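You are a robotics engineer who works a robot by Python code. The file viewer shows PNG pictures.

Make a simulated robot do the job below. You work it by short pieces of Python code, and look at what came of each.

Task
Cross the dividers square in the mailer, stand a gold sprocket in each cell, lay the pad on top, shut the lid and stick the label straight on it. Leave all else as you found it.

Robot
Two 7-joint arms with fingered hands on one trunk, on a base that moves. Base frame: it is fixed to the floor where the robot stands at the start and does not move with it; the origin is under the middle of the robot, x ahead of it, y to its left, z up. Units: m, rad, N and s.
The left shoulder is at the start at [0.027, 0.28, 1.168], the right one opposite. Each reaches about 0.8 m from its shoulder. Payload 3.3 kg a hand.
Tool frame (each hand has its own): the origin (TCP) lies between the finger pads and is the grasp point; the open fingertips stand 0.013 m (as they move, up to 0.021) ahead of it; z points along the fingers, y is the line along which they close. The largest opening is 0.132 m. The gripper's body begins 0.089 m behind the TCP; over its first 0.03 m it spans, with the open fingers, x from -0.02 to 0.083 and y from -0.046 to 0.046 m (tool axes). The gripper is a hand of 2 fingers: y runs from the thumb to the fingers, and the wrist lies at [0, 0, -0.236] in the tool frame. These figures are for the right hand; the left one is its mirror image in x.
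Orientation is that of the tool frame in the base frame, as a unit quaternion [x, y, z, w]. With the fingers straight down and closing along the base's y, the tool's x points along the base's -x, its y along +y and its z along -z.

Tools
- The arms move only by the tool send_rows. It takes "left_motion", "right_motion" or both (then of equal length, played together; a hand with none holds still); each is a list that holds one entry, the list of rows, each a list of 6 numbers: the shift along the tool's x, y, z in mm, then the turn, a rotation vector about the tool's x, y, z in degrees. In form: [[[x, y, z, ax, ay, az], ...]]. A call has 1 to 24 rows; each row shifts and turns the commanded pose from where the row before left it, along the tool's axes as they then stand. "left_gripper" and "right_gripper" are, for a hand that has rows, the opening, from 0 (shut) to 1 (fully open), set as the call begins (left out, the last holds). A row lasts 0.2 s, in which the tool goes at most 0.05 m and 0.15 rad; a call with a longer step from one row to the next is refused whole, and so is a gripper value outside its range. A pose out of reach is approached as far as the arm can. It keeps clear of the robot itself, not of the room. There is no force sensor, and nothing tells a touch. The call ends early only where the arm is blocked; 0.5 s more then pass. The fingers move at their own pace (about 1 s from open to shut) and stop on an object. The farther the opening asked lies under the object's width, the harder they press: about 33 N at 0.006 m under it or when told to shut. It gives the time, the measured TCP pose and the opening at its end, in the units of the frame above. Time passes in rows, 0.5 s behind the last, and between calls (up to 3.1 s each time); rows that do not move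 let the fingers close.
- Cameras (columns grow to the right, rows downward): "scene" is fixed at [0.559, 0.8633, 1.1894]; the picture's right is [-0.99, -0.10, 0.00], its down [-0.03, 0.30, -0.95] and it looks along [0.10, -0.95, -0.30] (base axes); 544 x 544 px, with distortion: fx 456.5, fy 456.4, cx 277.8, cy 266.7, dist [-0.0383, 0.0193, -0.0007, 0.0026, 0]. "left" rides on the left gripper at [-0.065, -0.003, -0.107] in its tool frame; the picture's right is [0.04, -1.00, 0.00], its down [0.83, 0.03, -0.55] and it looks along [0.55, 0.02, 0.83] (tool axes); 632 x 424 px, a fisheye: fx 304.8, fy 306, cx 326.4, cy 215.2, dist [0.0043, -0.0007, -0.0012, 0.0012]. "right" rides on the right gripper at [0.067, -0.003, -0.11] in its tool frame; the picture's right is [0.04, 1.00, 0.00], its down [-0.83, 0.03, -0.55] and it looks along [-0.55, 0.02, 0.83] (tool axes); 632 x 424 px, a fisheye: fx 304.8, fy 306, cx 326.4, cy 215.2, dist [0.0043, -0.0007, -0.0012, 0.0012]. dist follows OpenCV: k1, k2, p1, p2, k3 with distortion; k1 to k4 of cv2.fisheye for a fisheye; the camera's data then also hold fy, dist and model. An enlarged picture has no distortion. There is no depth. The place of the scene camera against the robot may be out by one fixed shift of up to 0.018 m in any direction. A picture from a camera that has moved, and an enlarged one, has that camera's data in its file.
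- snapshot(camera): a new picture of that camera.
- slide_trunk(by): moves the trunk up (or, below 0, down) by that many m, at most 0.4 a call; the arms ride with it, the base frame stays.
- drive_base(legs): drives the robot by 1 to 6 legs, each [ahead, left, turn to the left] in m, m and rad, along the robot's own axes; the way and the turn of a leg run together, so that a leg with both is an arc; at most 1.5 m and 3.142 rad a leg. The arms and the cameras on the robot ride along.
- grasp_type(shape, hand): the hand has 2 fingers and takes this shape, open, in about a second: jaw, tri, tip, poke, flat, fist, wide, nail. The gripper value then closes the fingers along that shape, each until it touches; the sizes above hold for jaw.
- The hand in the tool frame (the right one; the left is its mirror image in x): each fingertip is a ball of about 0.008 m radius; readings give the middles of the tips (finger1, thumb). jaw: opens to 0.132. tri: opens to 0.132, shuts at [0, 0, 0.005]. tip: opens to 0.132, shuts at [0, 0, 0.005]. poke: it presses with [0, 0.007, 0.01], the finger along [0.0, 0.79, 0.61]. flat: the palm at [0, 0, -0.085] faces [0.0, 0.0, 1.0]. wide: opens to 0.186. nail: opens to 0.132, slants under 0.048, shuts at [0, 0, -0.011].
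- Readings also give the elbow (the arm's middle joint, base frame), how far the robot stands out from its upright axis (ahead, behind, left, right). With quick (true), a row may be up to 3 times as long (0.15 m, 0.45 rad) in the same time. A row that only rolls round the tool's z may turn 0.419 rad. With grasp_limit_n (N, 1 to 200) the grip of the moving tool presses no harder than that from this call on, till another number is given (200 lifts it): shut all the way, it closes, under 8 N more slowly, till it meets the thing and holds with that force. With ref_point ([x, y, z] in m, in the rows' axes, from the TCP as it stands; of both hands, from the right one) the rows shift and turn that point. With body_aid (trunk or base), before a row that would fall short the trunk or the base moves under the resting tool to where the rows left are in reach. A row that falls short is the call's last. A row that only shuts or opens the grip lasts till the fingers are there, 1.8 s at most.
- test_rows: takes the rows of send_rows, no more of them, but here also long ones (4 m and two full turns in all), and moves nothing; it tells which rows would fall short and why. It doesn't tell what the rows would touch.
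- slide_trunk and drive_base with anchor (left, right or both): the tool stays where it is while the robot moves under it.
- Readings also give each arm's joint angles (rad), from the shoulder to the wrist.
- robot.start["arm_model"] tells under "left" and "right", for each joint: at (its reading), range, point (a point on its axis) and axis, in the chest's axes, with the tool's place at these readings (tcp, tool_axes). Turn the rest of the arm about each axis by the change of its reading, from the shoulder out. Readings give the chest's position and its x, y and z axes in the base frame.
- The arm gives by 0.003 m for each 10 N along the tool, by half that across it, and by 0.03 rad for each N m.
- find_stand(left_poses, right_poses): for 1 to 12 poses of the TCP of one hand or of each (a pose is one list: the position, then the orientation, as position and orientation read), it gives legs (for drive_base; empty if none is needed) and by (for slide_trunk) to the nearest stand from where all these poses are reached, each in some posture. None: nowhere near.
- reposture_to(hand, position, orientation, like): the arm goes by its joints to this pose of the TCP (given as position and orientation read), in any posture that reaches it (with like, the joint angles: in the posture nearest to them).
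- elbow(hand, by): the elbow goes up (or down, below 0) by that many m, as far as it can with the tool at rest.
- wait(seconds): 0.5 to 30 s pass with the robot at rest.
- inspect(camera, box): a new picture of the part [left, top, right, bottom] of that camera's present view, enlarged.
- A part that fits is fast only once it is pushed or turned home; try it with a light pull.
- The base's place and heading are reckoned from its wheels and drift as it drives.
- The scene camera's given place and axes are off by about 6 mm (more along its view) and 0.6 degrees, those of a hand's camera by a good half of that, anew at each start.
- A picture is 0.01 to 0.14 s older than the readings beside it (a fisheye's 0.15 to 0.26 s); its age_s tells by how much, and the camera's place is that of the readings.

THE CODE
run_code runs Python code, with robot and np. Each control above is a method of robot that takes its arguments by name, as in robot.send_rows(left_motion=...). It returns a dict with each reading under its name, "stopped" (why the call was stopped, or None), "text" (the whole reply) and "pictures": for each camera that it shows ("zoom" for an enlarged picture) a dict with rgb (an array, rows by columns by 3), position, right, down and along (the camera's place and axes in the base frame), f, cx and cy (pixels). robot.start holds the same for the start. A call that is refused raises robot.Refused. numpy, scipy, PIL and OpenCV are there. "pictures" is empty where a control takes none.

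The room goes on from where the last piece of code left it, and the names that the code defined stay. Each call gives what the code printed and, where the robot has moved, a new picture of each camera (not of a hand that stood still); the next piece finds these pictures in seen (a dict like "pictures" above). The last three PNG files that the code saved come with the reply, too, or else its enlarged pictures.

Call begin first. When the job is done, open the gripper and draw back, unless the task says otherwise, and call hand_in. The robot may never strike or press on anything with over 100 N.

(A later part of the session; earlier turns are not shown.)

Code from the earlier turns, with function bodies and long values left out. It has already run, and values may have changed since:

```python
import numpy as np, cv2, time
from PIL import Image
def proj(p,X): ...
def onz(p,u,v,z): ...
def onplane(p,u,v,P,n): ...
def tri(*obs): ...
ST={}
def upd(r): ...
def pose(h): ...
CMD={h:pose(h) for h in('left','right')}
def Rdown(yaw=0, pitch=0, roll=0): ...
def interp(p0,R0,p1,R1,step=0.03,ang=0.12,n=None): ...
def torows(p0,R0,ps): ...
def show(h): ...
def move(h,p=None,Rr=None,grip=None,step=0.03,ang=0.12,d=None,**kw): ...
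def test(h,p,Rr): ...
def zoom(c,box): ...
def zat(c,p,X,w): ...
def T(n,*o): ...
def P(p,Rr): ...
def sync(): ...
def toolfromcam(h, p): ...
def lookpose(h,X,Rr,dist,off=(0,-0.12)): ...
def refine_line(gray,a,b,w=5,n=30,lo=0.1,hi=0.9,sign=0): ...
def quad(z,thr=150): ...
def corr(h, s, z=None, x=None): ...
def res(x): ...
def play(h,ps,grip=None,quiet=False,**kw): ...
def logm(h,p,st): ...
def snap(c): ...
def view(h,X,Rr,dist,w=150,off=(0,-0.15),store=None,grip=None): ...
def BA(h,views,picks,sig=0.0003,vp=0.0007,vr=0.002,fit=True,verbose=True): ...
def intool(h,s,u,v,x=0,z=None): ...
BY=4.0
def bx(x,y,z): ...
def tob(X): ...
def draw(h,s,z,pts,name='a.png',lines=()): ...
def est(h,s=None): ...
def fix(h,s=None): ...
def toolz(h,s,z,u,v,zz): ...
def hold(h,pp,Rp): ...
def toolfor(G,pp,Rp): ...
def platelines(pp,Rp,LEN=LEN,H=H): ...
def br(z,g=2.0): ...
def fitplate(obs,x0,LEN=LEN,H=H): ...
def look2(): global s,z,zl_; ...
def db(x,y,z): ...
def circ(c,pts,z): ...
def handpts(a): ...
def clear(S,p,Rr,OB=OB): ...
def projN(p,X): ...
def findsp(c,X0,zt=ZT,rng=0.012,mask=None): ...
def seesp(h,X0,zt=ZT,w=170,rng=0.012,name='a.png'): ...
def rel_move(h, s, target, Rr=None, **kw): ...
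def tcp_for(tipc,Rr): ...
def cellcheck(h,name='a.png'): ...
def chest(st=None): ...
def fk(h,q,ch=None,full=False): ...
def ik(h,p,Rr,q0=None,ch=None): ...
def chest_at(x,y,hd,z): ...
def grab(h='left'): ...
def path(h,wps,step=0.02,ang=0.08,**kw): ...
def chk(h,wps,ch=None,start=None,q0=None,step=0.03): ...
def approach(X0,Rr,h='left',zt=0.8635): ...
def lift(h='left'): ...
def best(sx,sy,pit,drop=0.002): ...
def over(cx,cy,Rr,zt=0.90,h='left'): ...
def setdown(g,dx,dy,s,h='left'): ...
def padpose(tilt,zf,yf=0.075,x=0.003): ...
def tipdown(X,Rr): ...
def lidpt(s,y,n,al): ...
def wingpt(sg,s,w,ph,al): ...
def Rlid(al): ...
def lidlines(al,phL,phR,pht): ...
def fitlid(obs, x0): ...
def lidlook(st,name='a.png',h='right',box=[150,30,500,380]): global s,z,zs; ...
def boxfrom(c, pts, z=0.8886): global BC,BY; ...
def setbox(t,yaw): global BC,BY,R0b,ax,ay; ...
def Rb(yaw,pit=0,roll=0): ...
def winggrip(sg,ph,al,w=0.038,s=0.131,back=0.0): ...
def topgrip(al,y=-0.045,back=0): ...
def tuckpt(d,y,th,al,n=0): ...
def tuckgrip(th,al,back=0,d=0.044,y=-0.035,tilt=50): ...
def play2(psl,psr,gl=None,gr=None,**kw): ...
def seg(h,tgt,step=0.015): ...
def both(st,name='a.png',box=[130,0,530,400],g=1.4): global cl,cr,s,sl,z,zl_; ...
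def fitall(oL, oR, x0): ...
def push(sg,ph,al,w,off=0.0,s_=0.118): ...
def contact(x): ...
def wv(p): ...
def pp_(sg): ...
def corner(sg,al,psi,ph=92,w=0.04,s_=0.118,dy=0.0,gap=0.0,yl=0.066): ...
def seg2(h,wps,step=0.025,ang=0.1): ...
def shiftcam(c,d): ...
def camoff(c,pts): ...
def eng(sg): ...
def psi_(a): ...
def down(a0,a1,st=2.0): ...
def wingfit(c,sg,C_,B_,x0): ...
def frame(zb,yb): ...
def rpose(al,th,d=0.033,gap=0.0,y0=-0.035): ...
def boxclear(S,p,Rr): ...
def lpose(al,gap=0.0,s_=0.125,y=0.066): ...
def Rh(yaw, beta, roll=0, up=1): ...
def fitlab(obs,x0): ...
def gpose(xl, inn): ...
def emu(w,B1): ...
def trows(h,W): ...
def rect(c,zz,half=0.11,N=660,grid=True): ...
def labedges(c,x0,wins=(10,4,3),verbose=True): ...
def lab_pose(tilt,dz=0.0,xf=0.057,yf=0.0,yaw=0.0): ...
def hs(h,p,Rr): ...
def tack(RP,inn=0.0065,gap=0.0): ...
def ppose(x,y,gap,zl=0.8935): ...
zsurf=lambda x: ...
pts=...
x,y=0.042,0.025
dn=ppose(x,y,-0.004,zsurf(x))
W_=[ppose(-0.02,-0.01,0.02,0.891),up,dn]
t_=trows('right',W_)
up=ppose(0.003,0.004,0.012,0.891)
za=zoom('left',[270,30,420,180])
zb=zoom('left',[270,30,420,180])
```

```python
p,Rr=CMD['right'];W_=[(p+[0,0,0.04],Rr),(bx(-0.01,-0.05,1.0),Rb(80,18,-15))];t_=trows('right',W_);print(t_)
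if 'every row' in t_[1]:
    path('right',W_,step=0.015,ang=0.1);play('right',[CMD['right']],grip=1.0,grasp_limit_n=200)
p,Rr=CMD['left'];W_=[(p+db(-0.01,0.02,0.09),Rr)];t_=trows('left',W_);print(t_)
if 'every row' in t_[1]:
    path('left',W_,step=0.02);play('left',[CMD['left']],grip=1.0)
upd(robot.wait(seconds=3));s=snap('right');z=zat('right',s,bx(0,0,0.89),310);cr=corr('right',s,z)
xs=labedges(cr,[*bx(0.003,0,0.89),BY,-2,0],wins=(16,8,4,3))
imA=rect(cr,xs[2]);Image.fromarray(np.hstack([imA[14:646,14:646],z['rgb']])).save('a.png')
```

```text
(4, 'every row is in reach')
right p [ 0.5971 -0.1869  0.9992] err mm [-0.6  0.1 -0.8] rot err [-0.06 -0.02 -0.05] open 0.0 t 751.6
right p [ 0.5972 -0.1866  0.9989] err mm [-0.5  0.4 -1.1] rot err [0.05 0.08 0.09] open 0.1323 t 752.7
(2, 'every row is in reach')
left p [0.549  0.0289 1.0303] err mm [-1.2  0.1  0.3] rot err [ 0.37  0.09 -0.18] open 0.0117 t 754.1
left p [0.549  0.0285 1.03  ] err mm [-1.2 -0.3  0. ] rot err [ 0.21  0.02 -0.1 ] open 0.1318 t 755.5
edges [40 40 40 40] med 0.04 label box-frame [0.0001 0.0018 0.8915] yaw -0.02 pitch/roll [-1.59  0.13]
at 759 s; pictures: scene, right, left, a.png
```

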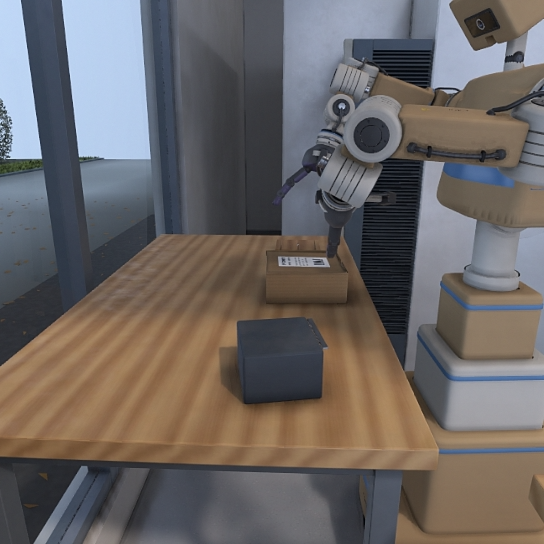

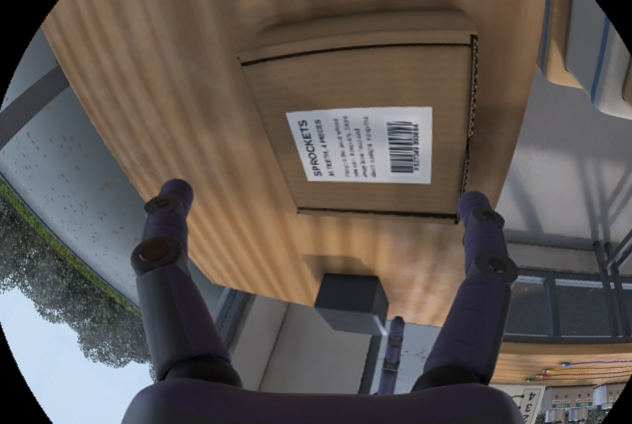

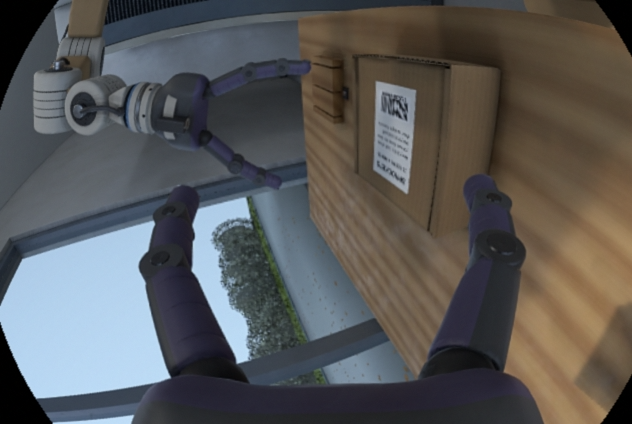

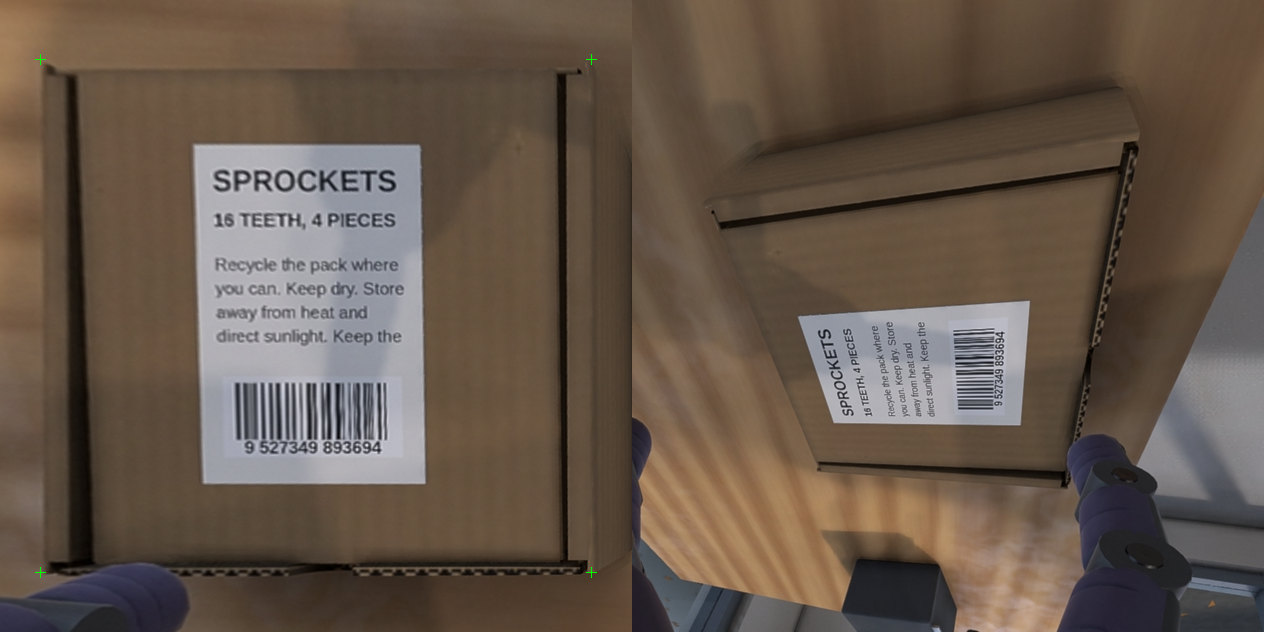

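```python
r=upd(robot.drive_base(legs=[[-0.2,0,0]]));print(r['stopped'],r['robot x, y, heading'])
upd(robot.wait(seconds=10))
sn=snap('scene');Image.fromarray(np.hstack([robot.start['pictures']['scene']['rgb'],sn['rgb']])).save('a.png')
zs=zoom('scene',[255,225,365,320]);Image.fromarray(br(zs,1.2)).save('b.png')
print(pose('left')[0],pose('right')[0],ST['left_opening'],ST['right_opening'])
```

```text
None [-0.0549, -0.2658, 0.122]
[0.3463 0.0019 1.0307] [ 0.3968 -0.2117  0.9987] 0.1318 0.1316
at 771 s; pictures: scene, right, left, a.png, b.png
```

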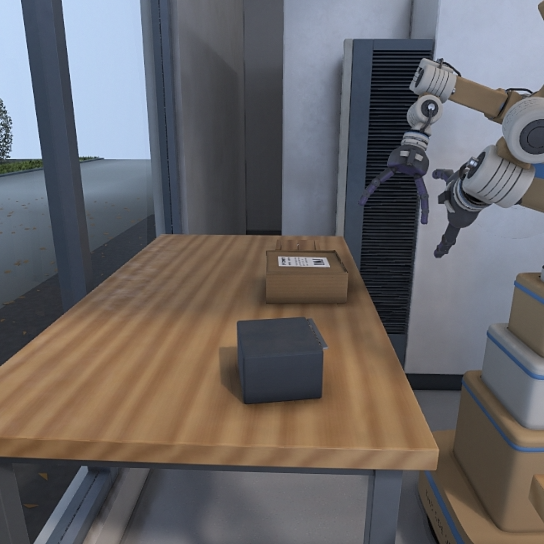

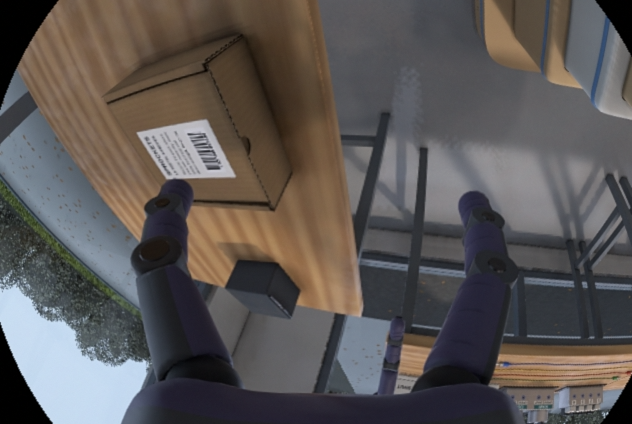

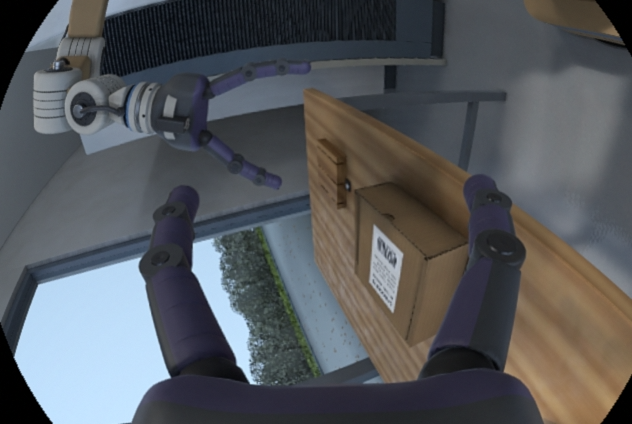

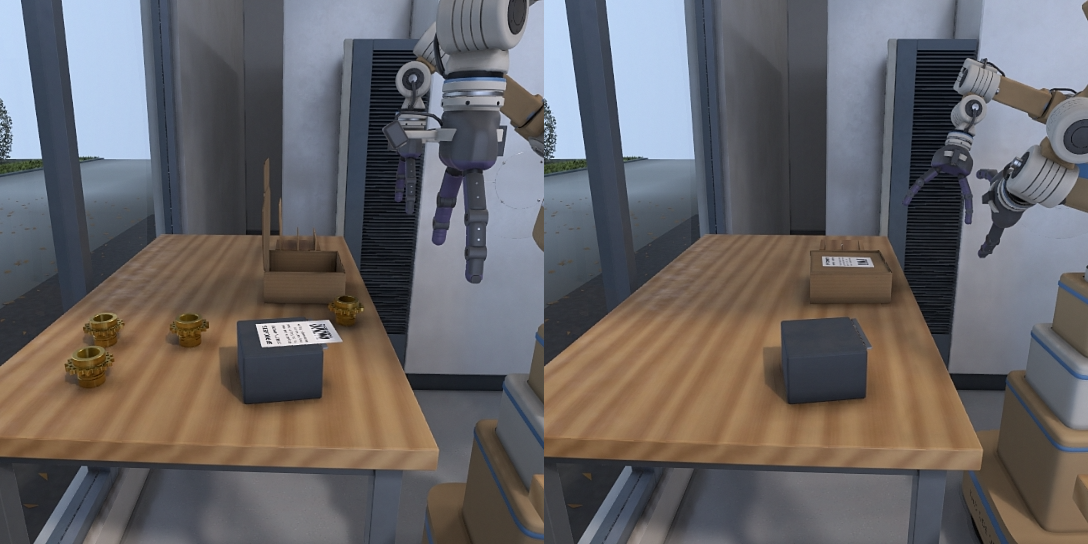

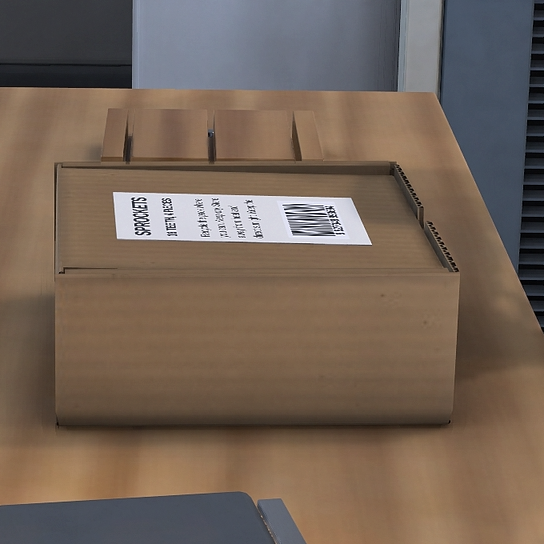

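Request:
hand_in()

```text
Handed in.
```

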